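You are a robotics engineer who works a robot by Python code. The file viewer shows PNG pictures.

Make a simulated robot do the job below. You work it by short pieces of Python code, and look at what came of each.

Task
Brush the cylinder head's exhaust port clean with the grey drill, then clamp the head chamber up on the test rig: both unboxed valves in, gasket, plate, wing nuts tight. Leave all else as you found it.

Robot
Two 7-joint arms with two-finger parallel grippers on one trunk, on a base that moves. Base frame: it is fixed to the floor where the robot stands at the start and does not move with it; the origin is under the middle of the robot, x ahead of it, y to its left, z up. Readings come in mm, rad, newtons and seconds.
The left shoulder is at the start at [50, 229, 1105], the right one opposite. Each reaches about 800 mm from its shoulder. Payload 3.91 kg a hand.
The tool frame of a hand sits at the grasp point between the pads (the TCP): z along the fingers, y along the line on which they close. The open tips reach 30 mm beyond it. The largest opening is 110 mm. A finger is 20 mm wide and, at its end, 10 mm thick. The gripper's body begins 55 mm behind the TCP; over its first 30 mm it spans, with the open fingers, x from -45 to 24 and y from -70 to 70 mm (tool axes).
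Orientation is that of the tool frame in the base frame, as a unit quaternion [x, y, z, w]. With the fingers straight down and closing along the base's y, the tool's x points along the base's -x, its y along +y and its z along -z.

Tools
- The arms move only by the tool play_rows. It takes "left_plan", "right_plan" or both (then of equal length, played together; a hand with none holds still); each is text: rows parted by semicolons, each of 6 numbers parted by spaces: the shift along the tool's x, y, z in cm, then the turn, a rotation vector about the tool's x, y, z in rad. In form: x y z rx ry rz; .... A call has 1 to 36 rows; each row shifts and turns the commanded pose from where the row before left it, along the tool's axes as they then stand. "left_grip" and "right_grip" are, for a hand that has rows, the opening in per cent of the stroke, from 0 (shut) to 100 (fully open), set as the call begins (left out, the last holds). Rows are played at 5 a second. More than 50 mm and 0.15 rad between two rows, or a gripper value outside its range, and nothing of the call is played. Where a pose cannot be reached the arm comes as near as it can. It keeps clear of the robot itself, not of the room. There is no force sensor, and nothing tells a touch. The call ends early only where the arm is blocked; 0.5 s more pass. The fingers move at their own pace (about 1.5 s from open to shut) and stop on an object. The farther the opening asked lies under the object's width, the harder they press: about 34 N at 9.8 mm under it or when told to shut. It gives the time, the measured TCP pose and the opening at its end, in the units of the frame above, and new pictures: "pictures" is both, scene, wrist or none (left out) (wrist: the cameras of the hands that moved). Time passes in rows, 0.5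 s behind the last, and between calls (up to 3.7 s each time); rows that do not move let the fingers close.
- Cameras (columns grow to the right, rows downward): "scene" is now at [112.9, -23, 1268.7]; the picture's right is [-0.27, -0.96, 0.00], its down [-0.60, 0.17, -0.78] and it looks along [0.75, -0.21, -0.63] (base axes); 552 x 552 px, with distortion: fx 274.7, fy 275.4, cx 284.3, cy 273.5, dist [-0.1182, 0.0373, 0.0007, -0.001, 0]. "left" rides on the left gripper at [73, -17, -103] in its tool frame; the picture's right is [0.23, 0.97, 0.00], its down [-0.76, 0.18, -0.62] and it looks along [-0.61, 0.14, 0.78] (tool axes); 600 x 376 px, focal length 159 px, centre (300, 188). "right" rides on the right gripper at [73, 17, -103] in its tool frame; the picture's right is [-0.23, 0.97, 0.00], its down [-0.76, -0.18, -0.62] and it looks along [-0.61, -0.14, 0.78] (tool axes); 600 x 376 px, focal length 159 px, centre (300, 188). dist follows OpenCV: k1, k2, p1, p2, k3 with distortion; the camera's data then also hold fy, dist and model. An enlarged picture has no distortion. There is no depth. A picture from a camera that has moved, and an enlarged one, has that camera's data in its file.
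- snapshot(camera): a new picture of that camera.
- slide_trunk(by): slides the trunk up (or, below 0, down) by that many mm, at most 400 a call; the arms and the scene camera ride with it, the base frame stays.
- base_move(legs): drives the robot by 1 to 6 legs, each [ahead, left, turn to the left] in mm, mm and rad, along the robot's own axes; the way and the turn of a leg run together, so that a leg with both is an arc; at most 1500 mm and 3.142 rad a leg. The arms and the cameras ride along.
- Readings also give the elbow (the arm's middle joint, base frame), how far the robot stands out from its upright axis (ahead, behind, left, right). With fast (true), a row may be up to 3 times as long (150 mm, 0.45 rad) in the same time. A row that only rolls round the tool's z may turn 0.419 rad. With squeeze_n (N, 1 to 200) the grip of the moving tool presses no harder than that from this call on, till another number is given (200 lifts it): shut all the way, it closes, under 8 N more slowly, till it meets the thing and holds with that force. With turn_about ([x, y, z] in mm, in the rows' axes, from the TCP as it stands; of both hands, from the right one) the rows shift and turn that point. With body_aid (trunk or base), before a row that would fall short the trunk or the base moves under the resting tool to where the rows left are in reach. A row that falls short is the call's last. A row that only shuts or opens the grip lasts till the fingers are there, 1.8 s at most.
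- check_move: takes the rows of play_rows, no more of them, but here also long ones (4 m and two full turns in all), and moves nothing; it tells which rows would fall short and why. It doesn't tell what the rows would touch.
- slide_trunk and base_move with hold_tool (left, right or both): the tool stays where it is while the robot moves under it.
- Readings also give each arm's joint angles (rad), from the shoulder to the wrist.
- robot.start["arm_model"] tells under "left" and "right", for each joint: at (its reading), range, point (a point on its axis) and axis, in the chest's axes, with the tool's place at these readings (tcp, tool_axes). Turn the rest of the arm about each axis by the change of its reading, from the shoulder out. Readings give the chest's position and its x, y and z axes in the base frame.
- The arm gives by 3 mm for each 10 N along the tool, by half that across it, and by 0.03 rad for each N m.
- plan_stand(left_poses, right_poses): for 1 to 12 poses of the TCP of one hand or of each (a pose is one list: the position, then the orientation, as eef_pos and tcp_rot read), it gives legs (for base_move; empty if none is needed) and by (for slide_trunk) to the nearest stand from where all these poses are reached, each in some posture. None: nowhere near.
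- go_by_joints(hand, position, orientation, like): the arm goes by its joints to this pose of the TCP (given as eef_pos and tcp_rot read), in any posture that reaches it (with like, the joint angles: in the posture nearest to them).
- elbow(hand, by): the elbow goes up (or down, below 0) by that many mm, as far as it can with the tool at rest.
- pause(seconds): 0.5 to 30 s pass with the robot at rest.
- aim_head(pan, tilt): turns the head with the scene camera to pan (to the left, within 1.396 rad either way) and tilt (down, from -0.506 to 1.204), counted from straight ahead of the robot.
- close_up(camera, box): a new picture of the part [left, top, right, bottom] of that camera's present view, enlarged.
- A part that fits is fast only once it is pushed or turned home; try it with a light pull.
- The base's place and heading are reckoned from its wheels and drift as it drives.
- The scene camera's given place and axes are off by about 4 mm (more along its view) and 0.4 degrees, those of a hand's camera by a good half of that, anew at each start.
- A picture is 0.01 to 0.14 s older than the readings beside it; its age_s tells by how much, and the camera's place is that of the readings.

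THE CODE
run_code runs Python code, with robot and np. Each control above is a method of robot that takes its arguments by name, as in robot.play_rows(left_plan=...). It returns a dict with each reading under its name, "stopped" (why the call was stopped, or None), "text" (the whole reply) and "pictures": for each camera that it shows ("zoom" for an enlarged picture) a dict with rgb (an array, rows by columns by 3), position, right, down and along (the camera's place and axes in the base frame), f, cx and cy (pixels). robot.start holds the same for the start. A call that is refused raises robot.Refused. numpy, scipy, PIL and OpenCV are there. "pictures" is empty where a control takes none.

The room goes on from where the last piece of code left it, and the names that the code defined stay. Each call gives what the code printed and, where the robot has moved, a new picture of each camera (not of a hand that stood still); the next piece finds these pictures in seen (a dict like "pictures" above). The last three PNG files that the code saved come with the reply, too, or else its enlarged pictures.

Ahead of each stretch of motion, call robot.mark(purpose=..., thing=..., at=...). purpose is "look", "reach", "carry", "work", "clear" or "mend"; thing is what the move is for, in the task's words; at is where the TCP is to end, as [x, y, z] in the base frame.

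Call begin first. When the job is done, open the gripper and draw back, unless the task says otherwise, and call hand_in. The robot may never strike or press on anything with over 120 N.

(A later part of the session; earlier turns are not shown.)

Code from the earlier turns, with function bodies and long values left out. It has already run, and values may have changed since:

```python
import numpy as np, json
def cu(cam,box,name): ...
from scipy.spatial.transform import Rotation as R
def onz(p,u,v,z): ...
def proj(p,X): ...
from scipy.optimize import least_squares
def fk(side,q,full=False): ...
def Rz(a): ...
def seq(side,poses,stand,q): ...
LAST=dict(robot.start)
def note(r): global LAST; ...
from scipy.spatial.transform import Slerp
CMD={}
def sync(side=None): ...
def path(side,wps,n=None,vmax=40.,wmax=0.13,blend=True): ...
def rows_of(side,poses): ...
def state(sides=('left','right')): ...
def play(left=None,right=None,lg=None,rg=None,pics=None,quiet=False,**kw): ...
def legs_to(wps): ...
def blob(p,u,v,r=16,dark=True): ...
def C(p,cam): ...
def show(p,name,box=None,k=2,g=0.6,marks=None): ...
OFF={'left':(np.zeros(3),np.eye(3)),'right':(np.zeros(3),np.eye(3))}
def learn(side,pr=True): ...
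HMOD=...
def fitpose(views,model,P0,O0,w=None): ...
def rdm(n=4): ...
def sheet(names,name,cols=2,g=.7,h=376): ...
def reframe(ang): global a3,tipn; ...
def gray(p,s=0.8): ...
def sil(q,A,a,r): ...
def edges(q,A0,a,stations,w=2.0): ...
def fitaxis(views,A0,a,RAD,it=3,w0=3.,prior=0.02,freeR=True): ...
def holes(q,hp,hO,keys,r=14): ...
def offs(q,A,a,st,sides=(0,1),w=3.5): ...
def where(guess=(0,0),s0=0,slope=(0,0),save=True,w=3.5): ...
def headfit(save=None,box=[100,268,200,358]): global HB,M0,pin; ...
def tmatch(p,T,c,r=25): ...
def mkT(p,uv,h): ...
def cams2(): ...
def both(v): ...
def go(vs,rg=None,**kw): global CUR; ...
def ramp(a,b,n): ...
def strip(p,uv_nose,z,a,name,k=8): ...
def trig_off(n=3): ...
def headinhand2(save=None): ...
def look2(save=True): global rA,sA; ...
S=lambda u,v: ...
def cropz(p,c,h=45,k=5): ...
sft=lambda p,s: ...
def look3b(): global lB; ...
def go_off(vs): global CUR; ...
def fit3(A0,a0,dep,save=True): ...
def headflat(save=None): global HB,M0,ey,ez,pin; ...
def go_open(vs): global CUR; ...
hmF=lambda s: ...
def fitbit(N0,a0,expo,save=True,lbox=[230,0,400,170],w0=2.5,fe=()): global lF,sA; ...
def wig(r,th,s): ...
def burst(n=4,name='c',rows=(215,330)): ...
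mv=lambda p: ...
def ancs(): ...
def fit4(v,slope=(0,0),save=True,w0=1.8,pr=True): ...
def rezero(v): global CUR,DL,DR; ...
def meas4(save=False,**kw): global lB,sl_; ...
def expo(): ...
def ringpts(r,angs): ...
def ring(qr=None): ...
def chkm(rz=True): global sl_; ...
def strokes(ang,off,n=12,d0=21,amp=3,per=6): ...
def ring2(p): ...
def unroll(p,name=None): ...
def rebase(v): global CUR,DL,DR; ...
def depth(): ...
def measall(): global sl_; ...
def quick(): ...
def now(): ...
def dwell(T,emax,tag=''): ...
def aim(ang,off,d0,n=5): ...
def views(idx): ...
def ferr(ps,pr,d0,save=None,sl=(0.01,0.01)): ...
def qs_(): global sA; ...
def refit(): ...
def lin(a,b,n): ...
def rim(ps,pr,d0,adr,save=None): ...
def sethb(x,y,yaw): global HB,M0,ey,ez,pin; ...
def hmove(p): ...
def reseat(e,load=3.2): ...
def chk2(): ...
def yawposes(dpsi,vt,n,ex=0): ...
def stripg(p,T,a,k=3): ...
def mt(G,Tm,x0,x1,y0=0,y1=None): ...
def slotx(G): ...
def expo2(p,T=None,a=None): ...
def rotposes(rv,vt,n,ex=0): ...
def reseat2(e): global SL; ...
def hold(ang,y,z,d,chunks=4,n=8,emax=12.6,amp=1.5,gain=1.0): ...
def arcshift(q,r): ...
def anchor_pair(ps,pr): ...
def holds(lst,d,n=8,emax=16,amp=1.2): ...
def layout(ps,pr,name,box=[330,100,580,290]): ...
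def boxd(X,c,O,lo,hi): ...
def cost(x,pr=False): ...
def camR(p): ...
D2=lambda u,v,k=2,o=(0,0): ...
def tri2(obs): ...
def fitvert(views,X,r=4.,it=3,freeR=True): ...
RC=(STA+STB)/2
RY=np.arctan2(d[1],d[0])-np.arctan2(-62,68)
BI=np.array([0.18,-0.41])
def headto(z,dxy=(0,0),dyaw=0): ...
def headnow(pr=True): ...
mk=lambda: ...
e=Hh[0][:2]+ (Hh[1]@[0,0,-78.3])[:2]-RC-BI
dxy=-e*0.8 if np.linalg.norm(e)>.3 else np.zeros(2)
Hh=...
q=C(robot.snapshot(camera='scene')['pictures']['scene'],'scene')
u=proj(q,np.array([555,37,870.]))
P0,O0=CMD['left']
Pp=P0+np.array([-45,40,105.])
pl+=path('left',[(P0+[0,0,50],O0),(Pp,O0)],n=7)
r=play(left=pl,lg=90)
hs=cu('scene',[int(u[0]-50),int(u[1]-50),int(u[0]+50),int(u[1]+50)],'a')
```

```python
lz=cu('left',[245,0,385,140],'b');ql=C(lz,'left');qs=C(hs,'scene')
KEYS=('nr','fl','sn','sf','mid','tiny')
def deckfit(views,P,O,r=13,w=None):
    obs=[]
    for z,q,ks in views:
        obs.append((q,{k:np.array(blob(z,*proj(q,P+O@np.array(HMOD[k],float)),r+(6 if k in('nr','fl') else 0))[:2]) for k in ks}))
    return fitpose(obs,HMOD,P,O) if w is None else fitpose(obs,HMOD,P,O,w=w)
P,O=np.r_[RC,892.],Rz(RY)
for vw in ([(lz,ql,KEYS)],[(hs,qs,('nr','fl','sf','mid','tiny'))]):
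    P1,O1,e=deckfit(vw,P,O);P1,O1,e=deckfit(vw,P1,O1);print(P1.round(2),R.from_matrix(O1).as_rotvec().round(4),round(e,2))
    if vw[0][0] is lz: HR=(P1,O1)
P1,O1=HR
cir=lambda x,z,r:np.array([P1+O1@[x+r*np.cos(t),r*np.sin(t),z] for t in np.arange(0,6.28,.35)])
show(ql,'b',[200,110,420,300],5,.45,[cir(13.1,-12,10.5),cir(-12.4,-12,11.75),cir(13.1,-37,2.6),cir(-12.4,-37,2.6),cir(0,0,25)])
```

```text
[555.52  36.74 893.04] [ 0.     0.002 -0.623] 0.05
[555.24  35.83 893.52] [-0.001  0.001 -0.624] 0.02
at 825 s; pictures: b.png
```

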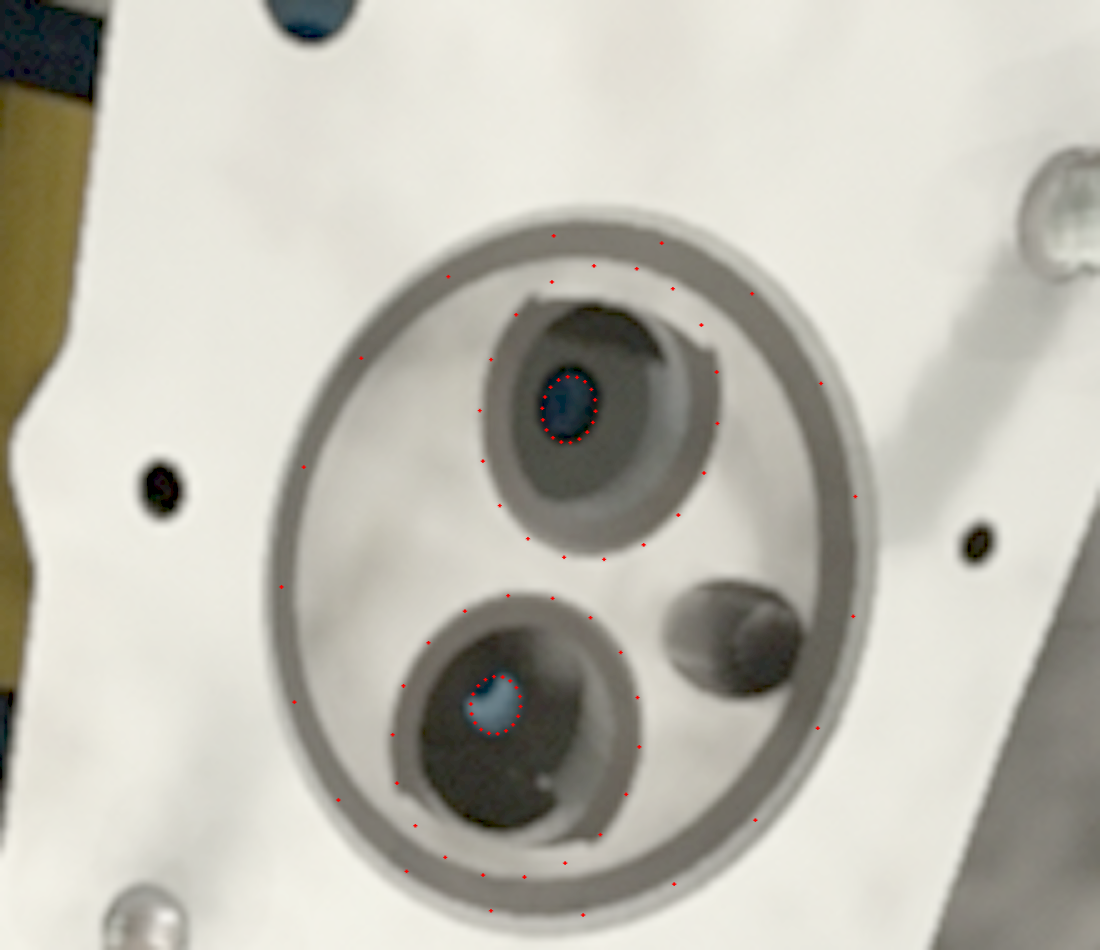

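```python
HR=(np.array([555.45,36.4,893.2]),Rz(-0.623))
def tdown(xh): 
    x=np.array([np.cos(xh),np.sin(xh),0]);z=np.array([0,0,-1.]);return np.c_[x,np.cross(z,x),z]
def thor(h,pit=0.14):
    z=np.array([np.cos(h)*np.cos(pit),np.sin(h)*np.cos(pit),-np.sin(pit)]);x=np.array([np.cos(h)*np.sin(pit),np.sin(h)*np.sin(pit),np.cos(pit)]);return np.c_[x,np.cross(z,x),z]
qR=np.array(LAST['right_joint angles']);qL=np.array(LAST['left_joint angles'])
def mid(O1,O2,k): return Slerp([0,1],R.from_matrix([O1,O2]))(k).as_matrix()
for st in ((70,-274,0.2,1084),(80,-274,0.3,1084)):
    print(st)
    Oi=thor(0.7)
    seq('right',[('now',st[0]+np.zeros(3)*0+Rz(st[2]+.273)@(CMD['right'][0]-[70,-274,0])+[0,st[1]-st[0],-st[0]],Rz(st[2]+.273)@CMD['right'][1]),
      ('a',[560,-350,960],tdown(2.2)),('b',[620,-450,950],tdown(.9)),('v1',[707,-599,834],tdown(-.48)),('up',[680,-560,960],tdown(-.4)),('m',[600,-300,990],mid(tdown(-.4),Oi,.5)),('ins',[528,25,960],Oi),('ins2',[528,25,912],Oi),
      ('m',[600,-300,990],mid(tdown(0),Oi,.5)),('v2',[668,-736,832],tdown(.12))],st,qR)
    seq('left',[('obs',CMD['left'][0],CMD['left'][1])],st,qL)
```

```text
(70, -274, 0.2, 1084)
  right now [ 1.42  0.32 -1.36  1.97  1.37 -1.26  1.33] 0.0 0.0 [ 472. -507. 1042.]
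  right a [ 1.59  0.71 -1.39  1.74  1.62 -1.76  2.18] 0.0 0.0 [ 445. -622. 1093.]
  right b [ 2.27  0.68 -2.46  1.57  2.13 -1.22  2.98] 0.1 0.001 [ 398. -630. 1232.]
  right v1 [ 1.47  0.5  -2.55  0.05  2.73 -1.56  2.98] 39.4 0.4 [ 461. -570. 1038.]
  right up [ 1.71  0.42 -2.55  0.05  2.54 -1.87  2.98] 55.0 0.438 [ 469. -544. 1108.]
  right m [ 2.27  0.71 -2.55  1.92  2.84  0.04  2.98] 36.0 0.545 [ 395. -639. 1228.]
  right ins [ 0.97 -0.1  -1.31  1.57  2.84  1.07  1.17] 0.1 0.002 [ 406. -388.  916.]
  right ins2 [ 0.9  -0.09 -1.36  1.51  2.73  1.    1.26] 0.0 0.0 [ 394. -394.  897.]
  right m [ 0.67 -0.38 -0.02  2.04  2.84  1.99 -0.14] 1.5 0.089 [ 332. -336.  872.]
  right v2 [ 0.97  0.43  0.61  0.92  2.84  1.91 -0.71] 0.0 0.0 [ 424. -580.  940.]
  left obs [ 1.62  0.79 -1.29  1.55 -1.54  1.87 -0.05] 0.0 0.0 [ 258.  210. 1101.]
(80, -274, 0.3, 1084)
  right now [ 1.42  0.32 -1.36  1.97  1.37 -1.26  1.33] 0.0 0.0 [ 503. -466. 1042.]
  right a [ 1.59  0.87 -1.38  1.88  1.64 -1.76  2.26] 0.0 0.0 [ 466. -630. 1091.]
  right b [ 2.38  0.85 -2.55  1.67  2.09 -1.26  2.98] 4.8 0.05 [ 414. -647. 1226.]
  right v1 [ 1.45  0.63 -2.55  0.05  2.74 -1.62  2.98] 50.7 0.404 [ 489. -568. 1037.]
  right up [ 1.72  0.54 -2.55  0.05  2.51 -1.93  2.98] 69.2 0.453 [ 499. -541. 1107.]
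  right m [ 2.13  1.01 -2.55  2.26  2.84  0.66  2.6 ] 45.3 0.603 [ 421. -677. 1163.]
  right ins [ 1.    0.01 -1.33  1.68  2.84  1.19  1.23] 0.1 0.001 [ 442. -384.  920.]
  right ins2 [ 0.93  0.02 -1.38  1.62  2.74  1.12  1.31] 0.0 0.0 [ 431. -391.  901.]
  right m [ 0.62 -0.38  0.09  2.18  2.84  1.99 -0.22] 7.9 0.067 [ 337. -315.  861.]
  right v2 [ 0.85  0.49  0.76  1.09  2.82  1.99 -0.79] 0.0 0.0 [ 443. -566.  918.]
  left obs [ 1.63  0.66 -1.3   1.49 -1.54  1.86 -0.08] 0.0 0.0 [ 253.  202. 1105.]
at 825 s; pictures: none, as the robot has not moved
```

```python
for st in ((70,-274,0.2,1084),(70,-274,0.3,1084)):
    print(st)
    Oi=thor(0.75)
    seq('right',[('a',[560,-350,960],tdown(4.2)),('b',[620,-450,950],tdown(5.0)),('v1',[707,-599,834],tdown(-.48)),('up',[680,-560,960],tdown(-.4)),('m',[630,-400,990],mid(tdown(-.4),Oi,.3)),('m',[590,-200,990],mid(tdown(-.4),Oi,.65)),('ins',[528,25,960],Oi),('ins2',[528,25,912],Oi),
      ('m',[600,-300,990],mid(tdown(0),Oi,.5)),('v2',[668,-736,832],tdown(.12))],st,qR)
```

```text
(70, -274, 0.2, 1084)
  right a [ 1.57  0.7  -1.37  1.74  1.61 -1.77  0.18] 0.0 0.0 [ 445. -621. 1089.]
  right b [ 1.56  0.87 -1.38  1.57  1.56 -1.75 -0.97] 0.0 0.0 [ 419. -667. 1085.]
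  right v1 [ 1.4   0.88 -1.46  0.98  1.49 -1.49 -2.36] 0.0 0.0 [ 415. -668. 1049.]
  right up [ 1.61  0.92 -1.41  1.21  1.52 -1.76 -2.26] 0.0 0.0 [ 410. -679. 1095.]
  right m [ 1.58  0.93 -1.33  1.85  1.32 -1.49 -1.93] 0.0 0.0 [ 409. -680. 1090.]
  right m [ 1.48  0.54 -1.42  2.01  0.66 -1.32 -1.67] 0.0 0.0 [ 462. -574. 1062.]
  right ins [ 1.37 -0.05 -1.68  1.58 -0.1  -1.09 -1.53] 0.0 0.0 [ 454. -395. 1020.]
  right ins2 [ 1.28 -0.06 -1.74  1.52 -0.21 -1.06 -1.46] 0.0 0.0 [ 446. -394.  993.]
  right m [ 1.54  0.82 -1.37  2.04  1.06 -1.28 -2.  ] 0.0 0.0 [ 428. -654. 1081.]
  right v2 [ 1.57  1.18 -1.79  1.15  1.57 -1.33 -2.98] 16.1 0.141 [ 354. -735. 1079.]
(70, -274, 0.3, 1084)
  right a [ 1.56  0.86 -1.34  1.84  1.62 -1.78  0.23] 0.0 0.0 [ 459. -626. 1086.]
  right b [ 1.54  1.04 -1.35  1.67  1.57 -1.76 -0.93] 0.0 0.0 [ 427. -673. 1083.]
  right v1 [ 1.36  1.07 -1.44  1.12  1.5  -1.48 -2.32] 0.0 0.0 [ 419. -680. 1052.]
  right up [ 1.58  1.1  -1.37  1.32  1.52 -1.78 -2.23] 0.0 0.0 [ 415. -688. 1090.]
  right m [ 1.56  1.09 -1.3   1.94  1.33 -1.51 -1.9 ] 0.0 0.0 [ 418. -684. 1087.]
  right m [ 1.47  0.67 -1.4   2.11  0.65 -1.37 -1.64] 0.0 0.0 [ 481. -572. 1061.]
  right ins [ 1.37  0.07 -1.68  1.68 -0.1  -1.17 -1.53] 0.0 0.0 [ 476. -389. 1020.]
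  right ins2 [ 1.29  0.06 -1.74  1.61 -0.22 -1.14 -1.45] 0.0 0.0 [ 469. -388.  993.]
  right m [ 1.55  0.98 -1.37  2.13  1.07 -1.29 -1.96] 0.0 0.0 [ 440. -657. 1083.]
  right v2 [ 1.6   1.35 -1.83  1.22  1.57 -1.33 -2.98] 14.9 0.134 [ 358. -737. 1082.]
at 825 s; pictures: none, as the robot has not moved
```

```python
def ikfree(side,P,O,stand,q0,fix=None):
    Rb=Rz(stand[2]);Pc=Rb.T@(np.array(P,float)-[stand[0],stand[1],stand[3]]);Oc=Rb.T@O;q0=np.array(q0,float)
    def f(q):
        p,o=fk(side,q);return np.r_[(p-Pc)/100,R.from_matrix(o@Oc.T).as_rotvec()*2,0.005*(q-q0),([] if fix is None else [q[fix[0]]-fix[1]])]
    s=least_squares(f,q0,max_nfev=80);p,o,pts=fk(side,s.x,True);return s.x.round(2),round(float(np.linalg.norm(p-Pc)),1),(Rb@pts[3]+[stand[0],stand[1],stand[3]]).round()
for st in ((70,-274,0.25,1084),(85,-330,0.3,1084),(85,-390,0.35,1084)):
    print(st)
    for q3 in (-2.0,-1.6,-1.3,-1.0,-.7): print('  ',ikfree('right',[668,-736,832],tdown(.12),st,[1.4,1.1,q3,1.15,1.5,-1.4,-3.0],(2,q3)))
    print('  ins',ikfree('right',[528,25,912],thor(.8),st,[1.29,.06,-1.74,1.61,-.22,-1.14,-1.45]))
```

```text
(70, -274, 0.25, 1084)
   (array([ 1.68,  1.18, -2.  ,  0.98,  1.79, -1.33, -3.25]), 0.0, array([ 376., -721., 1091.]))
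   (array([ 1.44,  1.2 , -1.6 ,  0.98,  1.62, -1.42, -3.23]), 0.0, array([ 371., -724., 1066.]))
   (array([ 1.26,  1.19, -1.3 ,  0.98,  1.49, -1.49, -3.24]), 0.0, array([ 369., -724., 1048.]))
   (array([ 1.08,  1.16, -1.  ,  0.98,  1.35, -1.56, -3.25]), 0.0, array([ 368., -721., 1029.]))
   (array([ 0.93,  1.1 , -0.7 ,  0.98,  1.19, -1.65, -3.27]), 0.0, array([ 369., -714., 1007.]))
  ins (array([ 1.3 ,  0.02, -1.75,  1.58, -0.22, -1.04, -1.45]), 0.0, array([ 461., -398.,  996.]))
(85, -330, 0.3, 1084)
   (array([ 1.74,  1.31, -2.  ,  1.28,  1.69, -1.33, -3.02]), 0.0, array([ 380., -787., 1092.]))
   (array([ 1.43,  1.33, -1.6 ,  1.28,  1.59, -1.41, -3.01]), 0.0, array([ 376., -790., 1071.]))
   (array([ 1.2 ,  1.32, -1.3 ,  1.28,  1.51, -1.46, -3.01]), 0.0, array([ 374., -790., 1055.]))
   (array([ 0.98,  1.3 , -1.  ,  1.28,  1.43, -1.53, -3.02]), 0.0, array([ 372., -789., 1038.]))
   (array([ 0.78,  1.25, -0.7 ,  1.28,  1.32, -1.61, -3.04]), 0.0, array([ 371., -784., 1016.]))
  ins (array([ 1.28, -0.11, -1.73,  1.42, -0.2 , -1.05, -1.46]), 0.0, array([ 465., -398.,  994.]))
(85, -390, 0.35, 1084)
   (array([ 1.76,  1.35, -2.  ,  1.44,  1.65, -1.33, -2.84]), 0.0, array([ 394., -838., 1092.]))
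   (array([ 1.43,  1.36, -1.6 ,  1.44,  1.56, -1.4 , -2.83]), 0.0, array([ 391., -841., 1072.]))
   (array([ 1.19,  1.36, -1.3 ,  1.44,  1.51, -1.46, -2.83]), 0.0, array([ 389., -841., 1057.]))
   (array([ 0.95,  1.33, -1.  ,  1.44,  1.44, -1.52, -2.84]), 0.0, array([ 387., -840., 1041.]))
   (array([ 0.73,  1.28, -0.7 ,  1.44,  1.35, -1.59, -2.85]), 0.0, array([ 385., -837., 1020.]))
  ins (array([ 1.28, -0.25, -1.72,  1.15, -0.18, -0.98, -1.45]), 0.0, array([ 443., -401.,  996.]))
at 825 s; pictures: none, as the robot has not moved
```

```python
lw=cu('left',[350,20,600,330],'a');q=C(lw,'left');print(lw['rgb'].shape)
show(q,'a',None,2.2,.55,[np.array([[70+r*np.cos(t),-274+r*np.sin(t),835] for t in np.arange(-1.5,1.6,.15)]) for r in (100,150,200)])
```

```text
(376, 600, 3)
at 825 s; pictures: a.png
```

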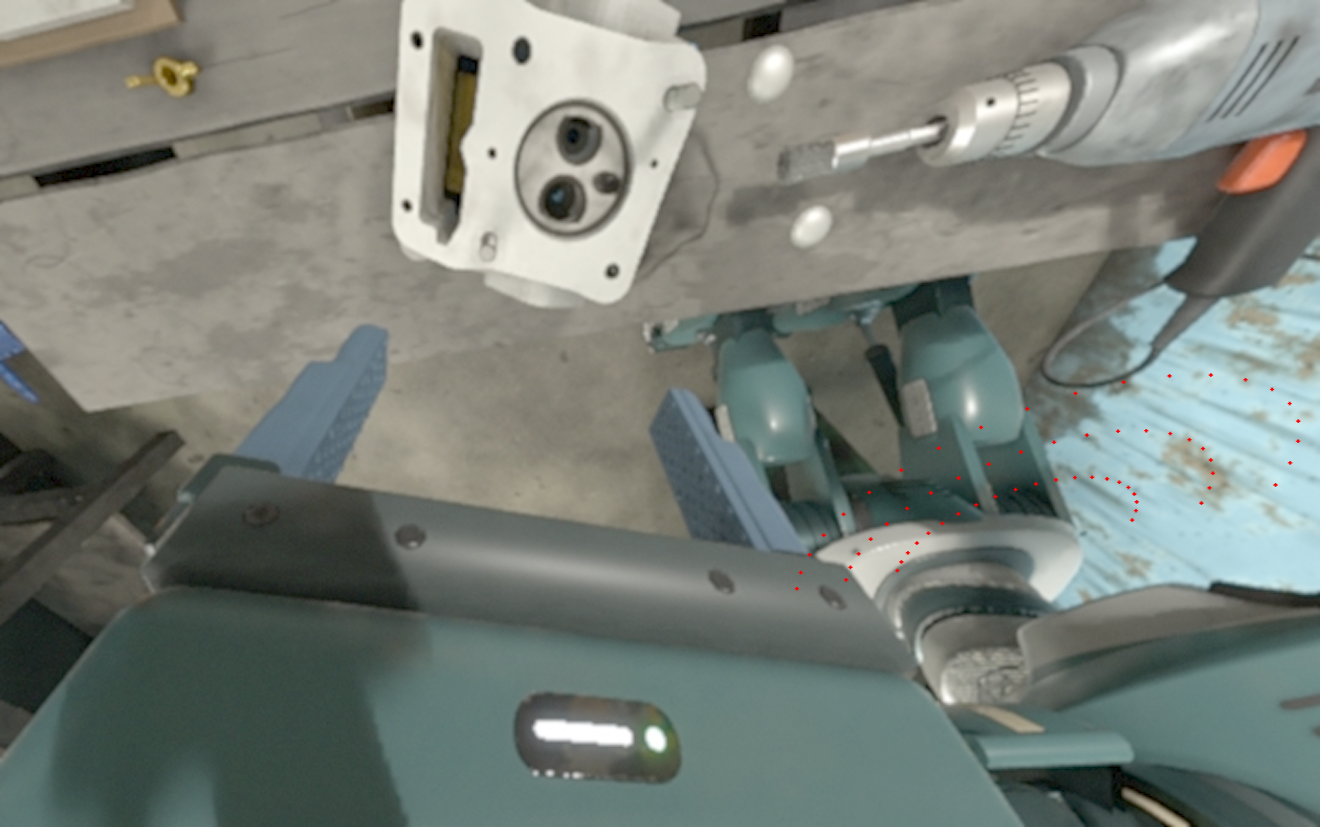

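```python
lg_=legs_to([(86,-386,0.35)]);print(lg_)
robot.mark(purpose='reach',thing='the two unboxed valves',at=[707.,-599.,834.])
r=note(robot.base_move(legs=lg_,hold_tool='left'));print(r['text']);sync()
r=note(robot.aim_head(pan=-0.75,tilt=0.62));q=C(r['pictures']['scene'],'scene');u=proj(q,np.array([670,-670,805.]));print(u)
vs_=cu('scene',[int(u[0]-48),int(u[1]-48),int(u[0]+48),int(u[1]+48)],'a');show(vs_,'a',None,2,.7)
```

```text
[[7.758853315965994, -115.4357971574576, 0.623]]
STOPPED: stopped in leg 1: the robot was blocked (the scanner: something stands in the base's way); the commanded pose is now the measured one
clock: 831.0
left_eef_pos: [512.4, 74.6, 1006.3]
left_tcp_rot: [0.952, -0.306, 0.009, 0.001]
left_gripper_width: 99.1
left_joint angles: [1.592, 1.031, -1.257, 1.522, -1.574, 1.885, -0.244]
left_elbow: [237.5, 163.3, 1100.7]
right_eef_pos: [429.3, -218.7, 936.0]
right_tcp_rot: [-0.198, 0.945, 0.25, 0.073]
right_gripper_width: 73.2
right_joint angles: [1.41, 0.311, -1.374, 1.953, 1.354, -1.25, 1.328]
right_elbow: [447.9, -607.2, 1047.2]
trunk travel left (down, up): [-310.0, 193.0]
robot x, y, heading: [70.9, -344.0, 0.111]
stands out: [578.0, 295.0, 550.0, 362.0]
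chest position: [70.0, -344.7, 1089.8]
chest axes: [[0.9936, 0.1132, 0.0], [-0.1132, 0.9936, 0.0], [0.0, 0.0, 1.0]]
head pan, tilt: [0.62, 0.721]
stopped in leg 1: the robot was blocked (the scanner: something stands in the base's way); the commanded pose is now the measured one
[254.629 289.237]
at 833 s; pictures: scene, right, a.png
```

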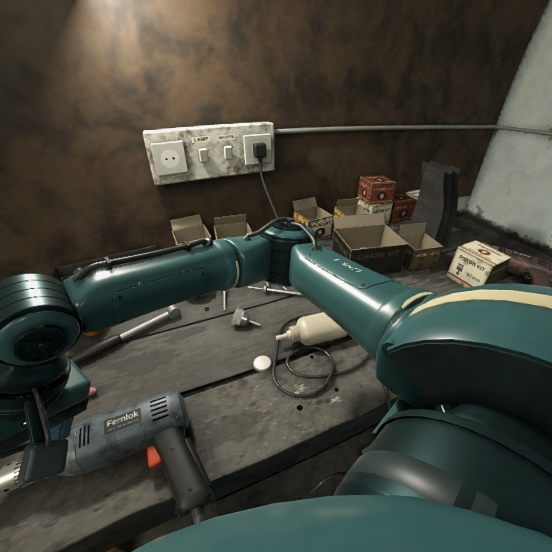

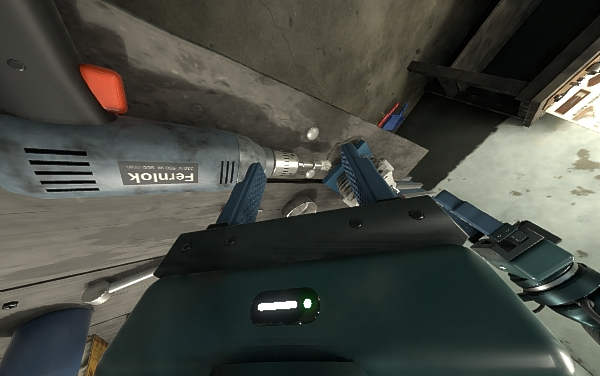

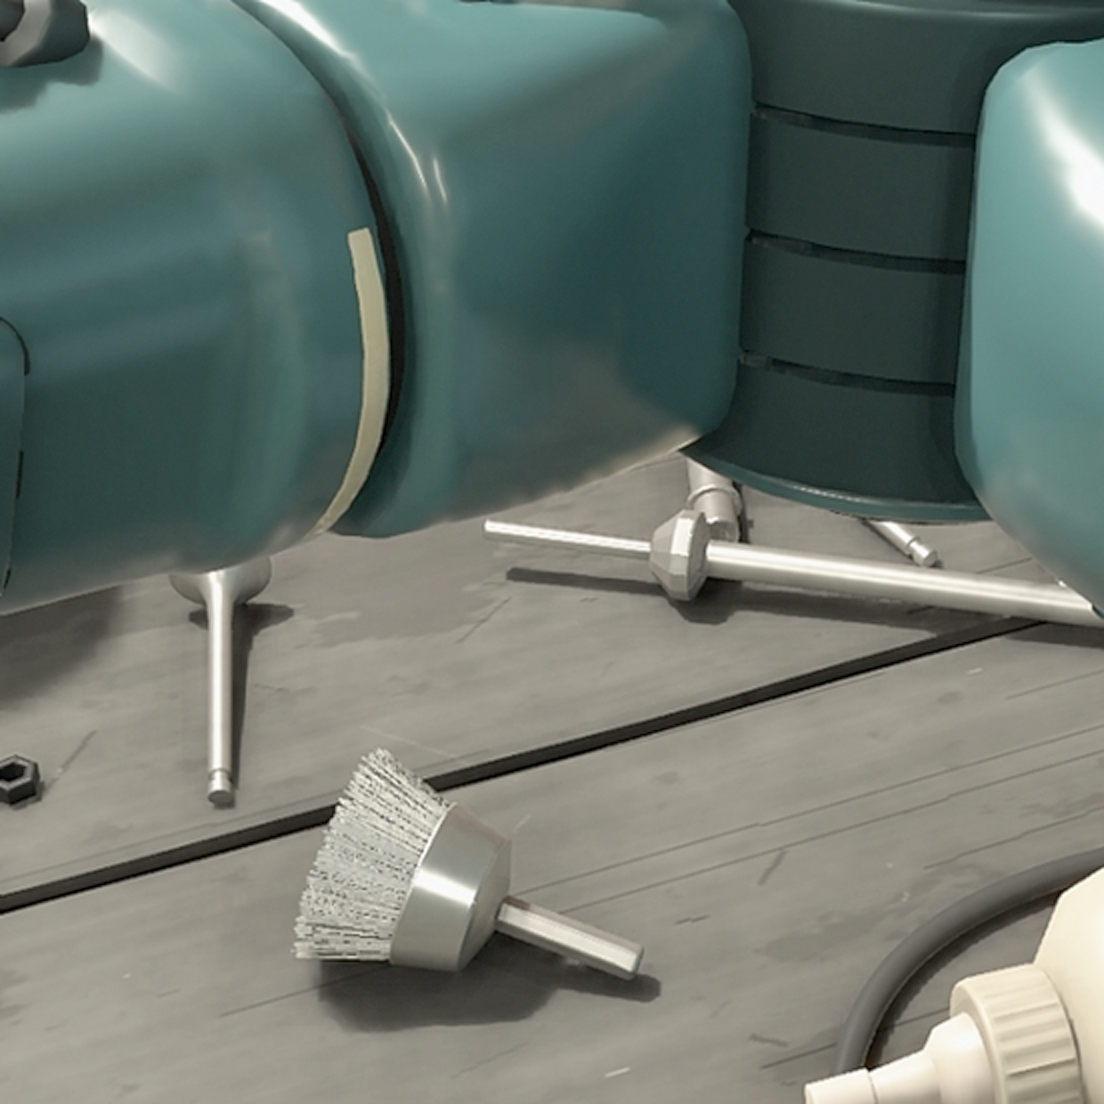

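```python
STAND=(70,-344.7,0.1134,1089.8)
for st in (STAND,(105,-350,0.113,1089.8)):
    print(st)
    print('  v2',ikfree('right',[668,-736,832],tdown(.12),st,[1.4,1.1,-1.5,1.15,1.5,-1.4,-3.0]))
    for tl in (0.15,0.3):
        O=R.from_rotvec(np.array([-np.sin(.12),np.cos(.12),0])*-tl).as_matrix()@tdown(.12);print('  v2 tilt',tl,O[:,2].round(2),ikfree('right',[668,-736,832],O,st,[1.4,1.1,-1.5,1.15,1.5,-1.4,-3.0]))
    print('  v1',ikfree('right',[707,-599,834],tdown(-.48),st,[1.4,1.1,-1.5,1.15,1.5,-1.4,-2.3]))
    for h in (.75,.9): print('  ins',h,ikfree('right',[528,25,912],thor(h),st,[1.29,.06,-1.74,1.61,-.22,-1.14,-1.45]))
q=C(vs_,'scene');print('v1 tip',onz(q,*D2(221,797),801.7).round(1),'stem',onz(q,*D2(220,610),809).round(1),'v2 tip',onz(q,*D2(932,559),801.7).round(1),onz(q,*D2(880,525),803.5).round(1))
lz=cu('left',[245,0,385,140],'b');P1,O1,e=deckfit([(lz,C(lz,'left'),KEYS)],*HR);P1,O1,e=deckfit([(lz,C(lz,'left'),KEYS)],P1,O1);print(P1.round(2),R.from_matrix(O1).as_rotvec().round(4),round(e,2))
```

```text
(70, -344.7, 0.1134, 1089.8)
  v2 (array([ 1.4 ,  0.92, -1.51,  1.01,  1.52, -1.46, -3.06]), 0.0, array([ 372., -777., 1057.]))
  v2 tilt 0.15 [ 0.15  0.02 -0.99] (array([ 1.38,  1.03, -1.49,  1.19,  1.49, -1.3 , -2.98]), 0.0, array([ 348., -800., 1057.]))
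  v2 tilt 0.3 [ 0.29  0.04 -0.96] (array([ 1.34,  1.12, -1.48,  1.33,  1.44, -1.14, -2.92]), 0.0, array([ 324., -818., 1056.]))
  v1 (array([ 1.43,  0.61, -1.52,  0.9 ,  1.5 , -1.48, -2.26]), 0.0, array([ 425., -698., 1054.]))
  ins 0.75 (array([ 1.25, -0.4 , -1.75,  1.07, -0.21, -0.87, -1.45]), 0.0, array([ 390., -398.,  998.]))
  ins 0.9 (array([ 1.27, -0.33, -1.76,  1.11, -0.24, -0.7 , -1.43]), 0.0, array([ 403., -416., 1002.]))
(105, -350, 0.113, 1089.8)
  v2 (array([ 1.39,  1.05, -1.51,  1.25,  1.52, -1.45, -2.95]), 0.0, array([ 379., -809., 1060.]))
  v2 tilt 0.15 [ 0.15  0.02 -0.99] (array([ 1.36,  1.14, -1.5 ,  1.39,  1.47, -1.29, -2.89]), 0.0, array([ 355., -827., 1061.]))
  v2 tilt 0.3 [ 0.29  0.04 -0.96] (array([ 1.33,  1.23, -1.5 ,  1.52,  1.4 , -1.13, -2.83]), 0.0, array([ 332., -841., 1062.]))
  v1 (array([ 1.42,  0.74, -1.53,  1.17,  1.49, -1.48, -2.12]), 0.0, array([ 441., -737., 1054.]))
  ins 0.75 (array([ 1.23, -0.43, -1.76,  1.14, -0.21, -0.97, -1.46]), 0.0, array([ 419., -397.,  994.]))
  ins 0.9 (array([ 1.26, -0.36, -1.77,  1.19, -0.23, -0.8 , -1.45]), 0.0, array([ 433., -416.,  998.]))
v1 tip [ 646.3 -569.6  801.7] stem [ 694.2 -594.4  809. ] v2 tip [ 620.2 -739.4  801.7] [ 636.  -736.   803.5]
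[554.9   34.52 893.68] [-0.    -0.    -0.628] 0.05
at 833 s; pictures: b.png
```

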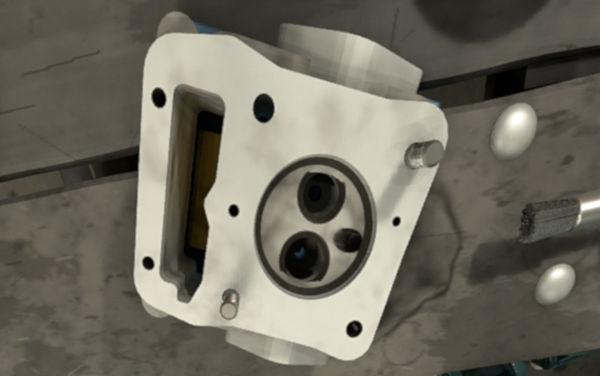

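```python
HR=(P1,Rz(-0.628))
for st in ((112,-356,0.26,1089.8),):
    print('  v2',ikfree('right',[662,-731,832],tdown(.2),st,[1.4,1.1,-1.5,1.15,1.5,-1.4,-3.0]))
    for h in (.75,.9): print('  ins',h,ikfree('right',[528,25,912],thor(h),st,[1.29,.06,-1.74,1.61,-.22,-1.14,-1.45]))
lg_=legs_to([(114,-358,0.26)]);print(lg_)
r=note(robot.base_move(legs=lg_,hold_tool='left'));print(r.get('stopped'),LAST['robot x, y, heading'],LAST['chest position']);sync();state(['left','right'])
```

```text
v2 (array([ 1.36,  1.34, -1.52,  1.48,  1.54, -1.41, -2.94]), 0.0, array([ 382., -828., 1072.]))
  ins 0.75 (array([ 1.24, -0.28, -1.74,  1.27, -0.21, -1.1 , -1.46]), 0.0, array([ 458., -391.,  992.]))
  ins 0.9 (array([ 1.27, -0.21, -1.75,  1.33, -0.22, -0.94, -1.45]), 0.0, array([ 473., -411.,  998.]))
[[39.815271923854255, -21.729189871005676, 0.14900000000000002]]
STOPPED: stopped in leg 1: the robot was blocked (the scanner: something stands in the base's way); the commanded pose is now the measured one
stopped in leg 1: the robot was blocked (the scanner: something stands in the base's way); the commanded pose is now the measured one [70.9, -344.0, 0.111] [70.0, -344.7, 1089.8]
left pos [ 512.5   74.5 1006.3] dP [0. 0. 0.] dR [0. 0. 0.] w 99.1 q [ 1.59  1.03 -1.26  1.52 -1.57  1.88 -0.24]
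right pos [ 429.3 -218.7  936. ] dP [0. 0. 0.] dR [0. 0. 0.] w 73.2 q [ 1.41  0.31 -1.37  1.95  1.35 -1.25  1.33]
at 835 s; pictures: scene
```

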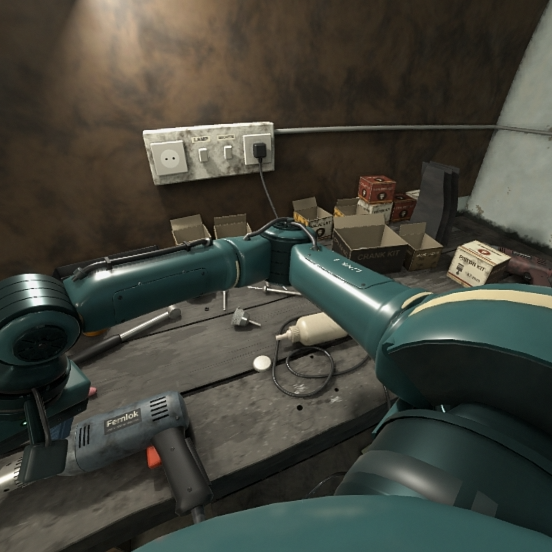

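```python
lw=cu('left',[340,60,600,280],'a');q=C(lw,'left')
x0,y0,h0=LAST['robot x, y, heading'];rect=lambda z:np.array([[x0,y0,z]+Rz(h0)@[a_,b_,0] for a_ in (-295,-150,0,150,300) for b_ in (-300,-150,0,150,300)])
show(q,'a',None,2.2,.45,[rect(0)]);show(robot.snapshot(camera='left')['pictures']['left'],'b',None,2,.5)
print(robot.start['text'][:1500])
```

```text
clock: 0.0
left_eef_pos: [481.3, 1.9, 996.2]
left_tcp_rot: [0.0, 1.0, 0.0, -0.001]
left_gripper_width: 110.1
left_joint angles: [1.649, 0.201, -1.417, 1.396, -1.524, 1.751, -1.936]
left_elbow: [357.2, 274.3, 1133.5]
right_eef_pos: [218.7, -547.2, 1003.7]
right_tcp_rot: [0.0, 1.0, 0.0, 0.0]
right_gripper_width: 110.1
right_joint angles: [1.031, 2.143, -1.004, 1.969, 1.869, -1.553, -0.096]
right_elbow: [-76.1, -498.5, 1191.4]
trunk travel left (down, up): [-325.0, 178.0]
robot x, y, heading: [-2.6, -0.4, -0.001]
stands out: [526.0, 295.0, 334.0, 617.0]
chest position: [-0.5, 0.1, 1105.3]
chest axes: [[1.0, 0.0, 0.0], [0.0, 1.0, 0.0], [0.0, 0.0, 1.0]]
head pan, tilt: [-0.269, 0.677]
at 835 s; pictures: a.png, b.png
```

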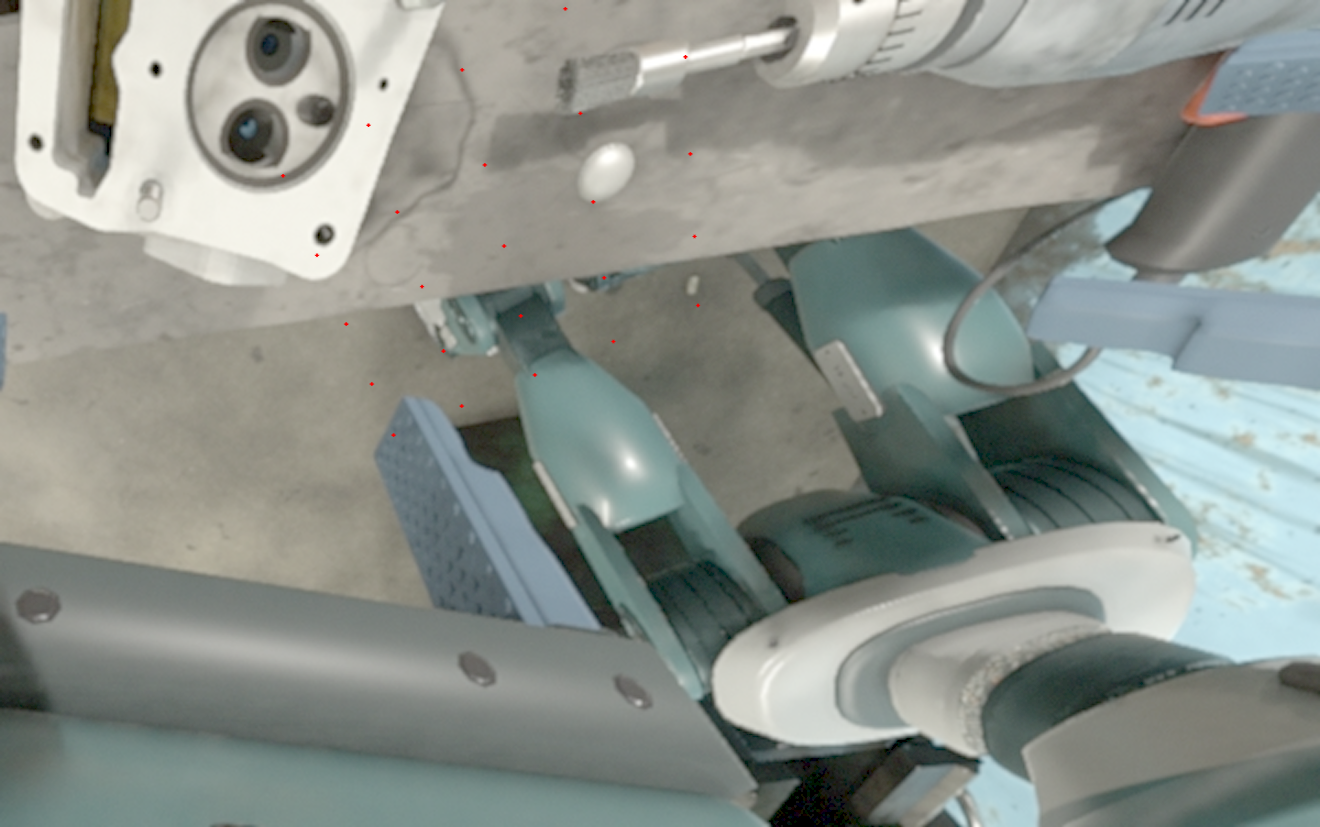

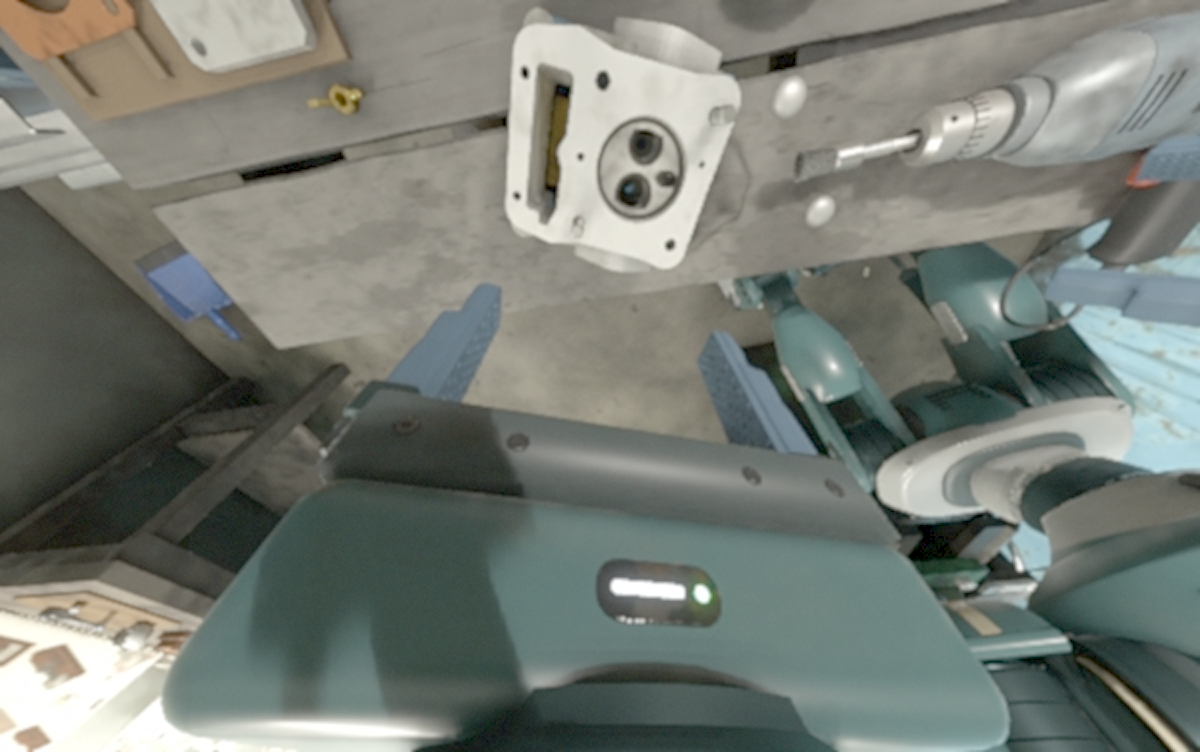

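```python
OFF['right']=(np.zeros(3),np.eye(3));OFF['left']=(np.zeros(3),np.eye(3))
V1h=-0.478;d1=np.array([np.cos(V1h),np.sin(V1h),0]);V1=np.array([646.3,-569.6,0])+65*d1
P0,O0=CMD['right'];h0=np.arctan2(O0[1,0],O0[0,0])%(2*np.pi);print(h0)
Ph=np.r_[V1[:2],895]
pr=path('right',[(np.array([520,-340,955.]),tdown(h0+.9)),(np.array([630,-500,945.]),tdown(h0+1.75)),(Ph,tdown(V1h))],vmax=40,wmax=.14);print(len(pr))
r=robot.check_move(right_plan=rows_of('right',pr));print(r['text'])
if 'every row' in r['text']:
    robot.mark(purpose='reach',thing='intake valve',at=[float(V1[0]),float(V1[1]),833.])
    play(right=pr,rg=34);learn('right')
    q=C(robot.snapshot(camera='right')['pictures']['right'],'right');u=proj(q,np.r_[V1[:2]-25*d1[:2],806]);u2=proj(q,np.array([660,-735,806.]));print(u,u2)
    va=cu('right',[int(u[0]-65),int(u[1]-42),int(u[0]+65),int(u[1]+42)],'a');vb=cu('right',[int(u2[0]-75),int(max(0,u2[1]-50)),int(u2[0]+75),int(u2[1]+50)],'b')
    q=C(robot.snapshot(camera='scene')['pictures']['scene'],'scene');u=proj(q,np.array([680,-660,815.]));vs_=cu('scene',[int(u[0]-48),int(u[1]-48),int(u[0]+48),int(u[1]+48)],'c')
    show(va,'a',None,2,.7);show(vb,'b',None,2,.7);show(vs_,'c',None,2,.7)
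```

```text
3.4966028742934356
20
every row is in reach
right pos [ 703.6 -599.9  894.1] dP [-0.4 -0.4 -0.9] dR [0.001 0.004 0.002] w 37.3 q [ 1.48  0.64 -1.44  0.95  1.47 -1.59 -2.25]
right true [ 703.35 -599.    893.66] cmd-true [ 0.66 -0.5   1.34] [-0.002 -0.003 -0.003]
[304.982 156.353] [432.237  85.605]
at 839 s; pictures: scene, right, a.png, b.png, c.png
```

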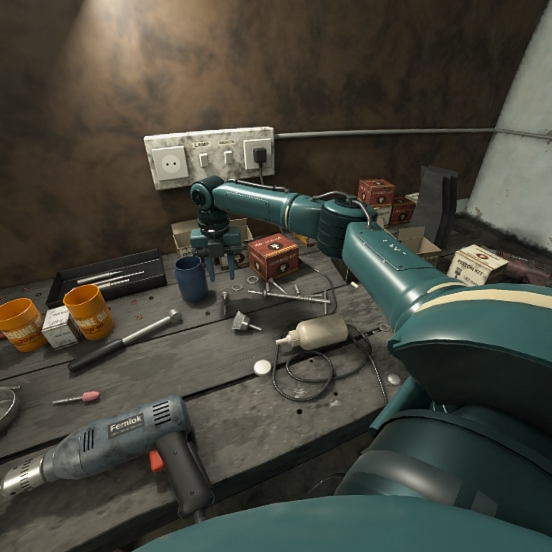

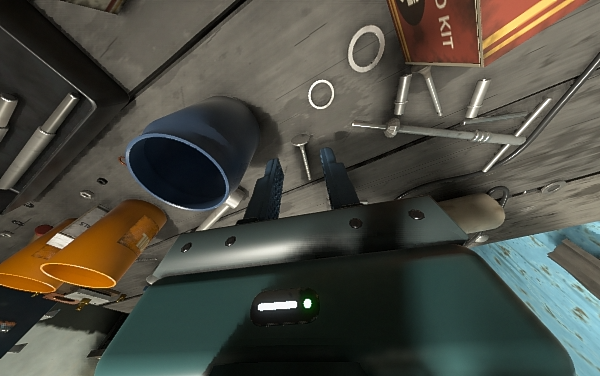

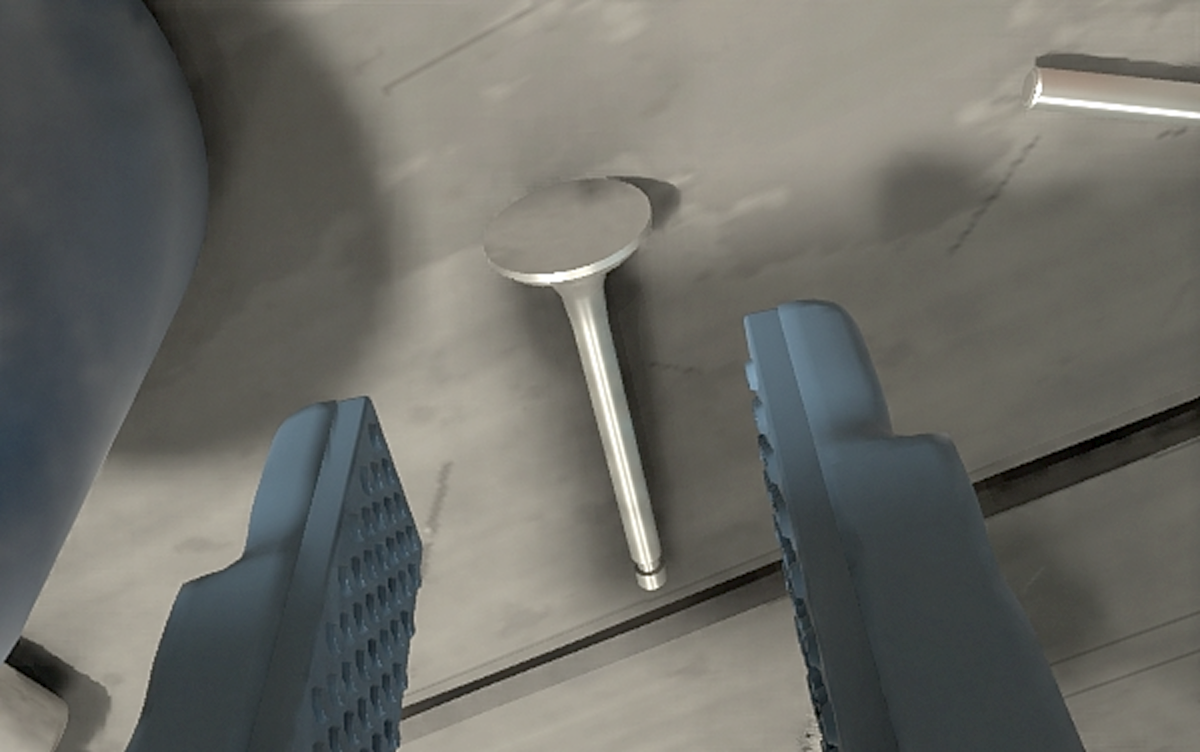

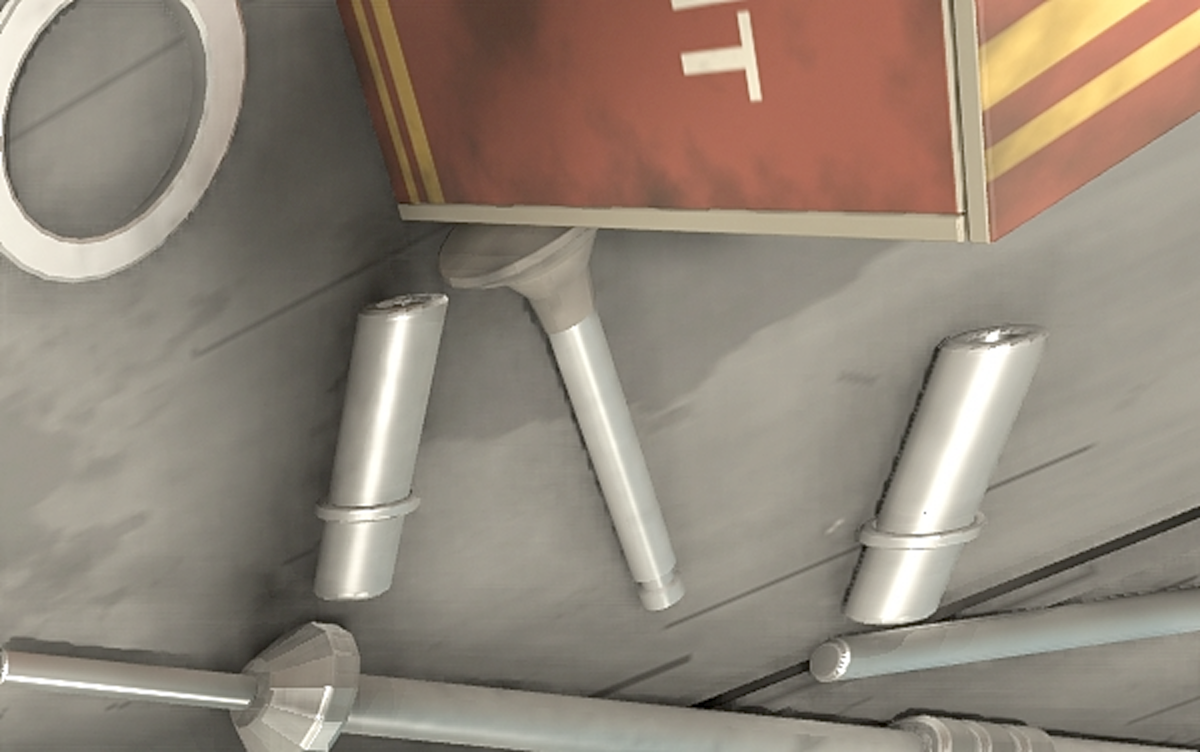

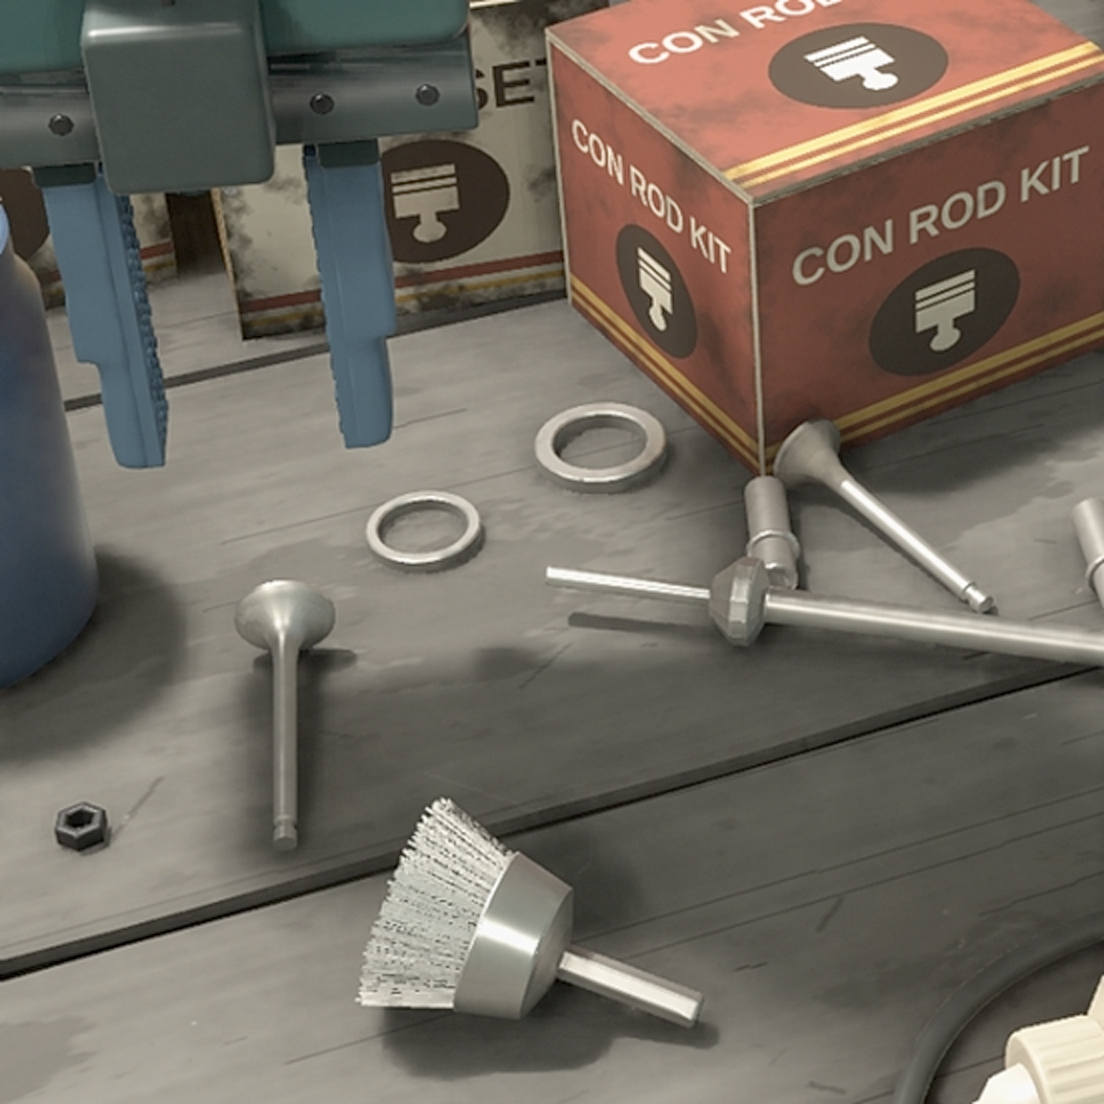

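```python
qa,qb,qs=C(va,'right'),C(vb,'right'),C(vs_,'scene');rf=C(seen['right'],'right');sf=C(seen['scene'],'scene')
def T(nm,*obs):
    X,e=tri2(list(obs));print(nm,X.round(1),e);return X
F1=T('v1 face',(qa,D2(567,226)),(qs,D2(284,612)));T1=T('v1 tip',(qa,D2(652,580)),(qs,D2(285,843)))
a1=(F1-T1)/np.linalg.norm(F1-T1);print('len',np.linalg.norm(F1-T1),'heading',np.arctan2(a1[1],a1[0]),'rise',np.arcsin(a1[2]))
T2_=T('v2 tip',(qb,D2(663,597)),(qs,D2(985,605)));N2=T('v2 neck',(qb,D2(572,318)),(qs,D2(843,483)));F2=T('v2 face',(qb,D2(524,244)),(qs,D2(805,451)))
a2=(N2-T2_)/np.linalg.norm(N2-T2_);print('len',np.linalg.norm(F2-T2_),'heading',np.arctan2(a2[1],a2[0]),'rise',np.arcsin(a2[2]))
BXb=T('box foot',(qb,D2(402,216)),(qs,D2(762,478)));BXt=T('box top',(qb,D2(975,230)),(qs,D2(752,200)));print('box foot2',onz(qs,*D2(1100,345),799.2).round(1),onz(qs,*D2(570,303),799.2).round(1))
G1a=T('guide far',(qb,D2(402,305)),(qs,D2(762,486)));G1b=T('guide near',(qb,D2(353,588)),(qs,D2(781,578)))
G2a=onz(qb,*D2(993,337),805);G2b=onz(qb,*D2(890,610),805);print(G2a.round(1),G2b.round(1))
CT=T('cutter',(qb,D2(318,700)),(qs,D2(745,602)));CT2=tri2([(qs,D2(1000,632)),(qb,D2(700,725))]);print(CT2)
zc=robot.close_up(camera='right',box=[110,90,270,230])['pictures']['zoom'];zs=robot.close_up(camera='scene',box=[160,240,230,310])['pictures']['zoom'];show(zc,'a',None,1.5,.6);show(zs,'b',None,1.5,.6)
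ang=np.linspace(0,6.28,24)
def discpts(F,a,r):
    e1=np.cross(a,[0,0,1.]);e1/=np.linalg.norm(e1);e2=np.cross(a,e1);return np.array([F+r*(np.cos(t)*e1+np.sin(t)*e2) for t in ang])
show(qa,'c',[200,60,400,320],4,.7,[discpts(F1,a1,11.5)])
```

```text
v1 face [ 705.3 -599.9  812. ] [ 0.2 -0.  -0.2  0. ]
v1 tip [ 646.8 -569.2  801.7] [ 0.3 -0.1 -0.3  0. ]
len 66.84911038708867 heading -0.4841843145234083 rise 0.15386789579043864
v2 tip [ 620.7 -737.8  801.1] [ 0.6 -0.  -0.8  0.7]
v2 neck [ 671.4 -732.7  808.9] [ 0.4 -0.  -0.7  0.5]
v2 face [ 684.3 -729.2  811.5] [ 1.1 -0.1 -1.6  1.2]
len 65.00665960871618 heading 0.10037158173075625 rise 0.15226046119344297
box foot [ 693.3 -722.6  801.3] [ 0.8 -0.1 -1.2  0.8]
box top [ 693.1 -723.1  882.3] [ 0.7  0.  -1.2  1.3]
box foot2 [ 690.9 -830.3  799.2] [ 792.3 -727.6  799.2]
guide far [ 685.5 -717.8  805.9] [ 0.7 -0.1 -1.   0.7]
guide near [ 654.3 -701.7  804.7] [ 1.1 -0.1 -1.5  0.9]
[ 631.5 -776.   805. ] [ 599.8 -761.1  805. ]
cutter [ 646.  -689.1  810.9] [-0.8  0.1  1.  -0.6]
(array([ 603.661, -732.657,  809.982]), array([ 2. , -1.7, -1.4,  0.1]))
at 839 s; pictures: a.png, b.png, c.png
```

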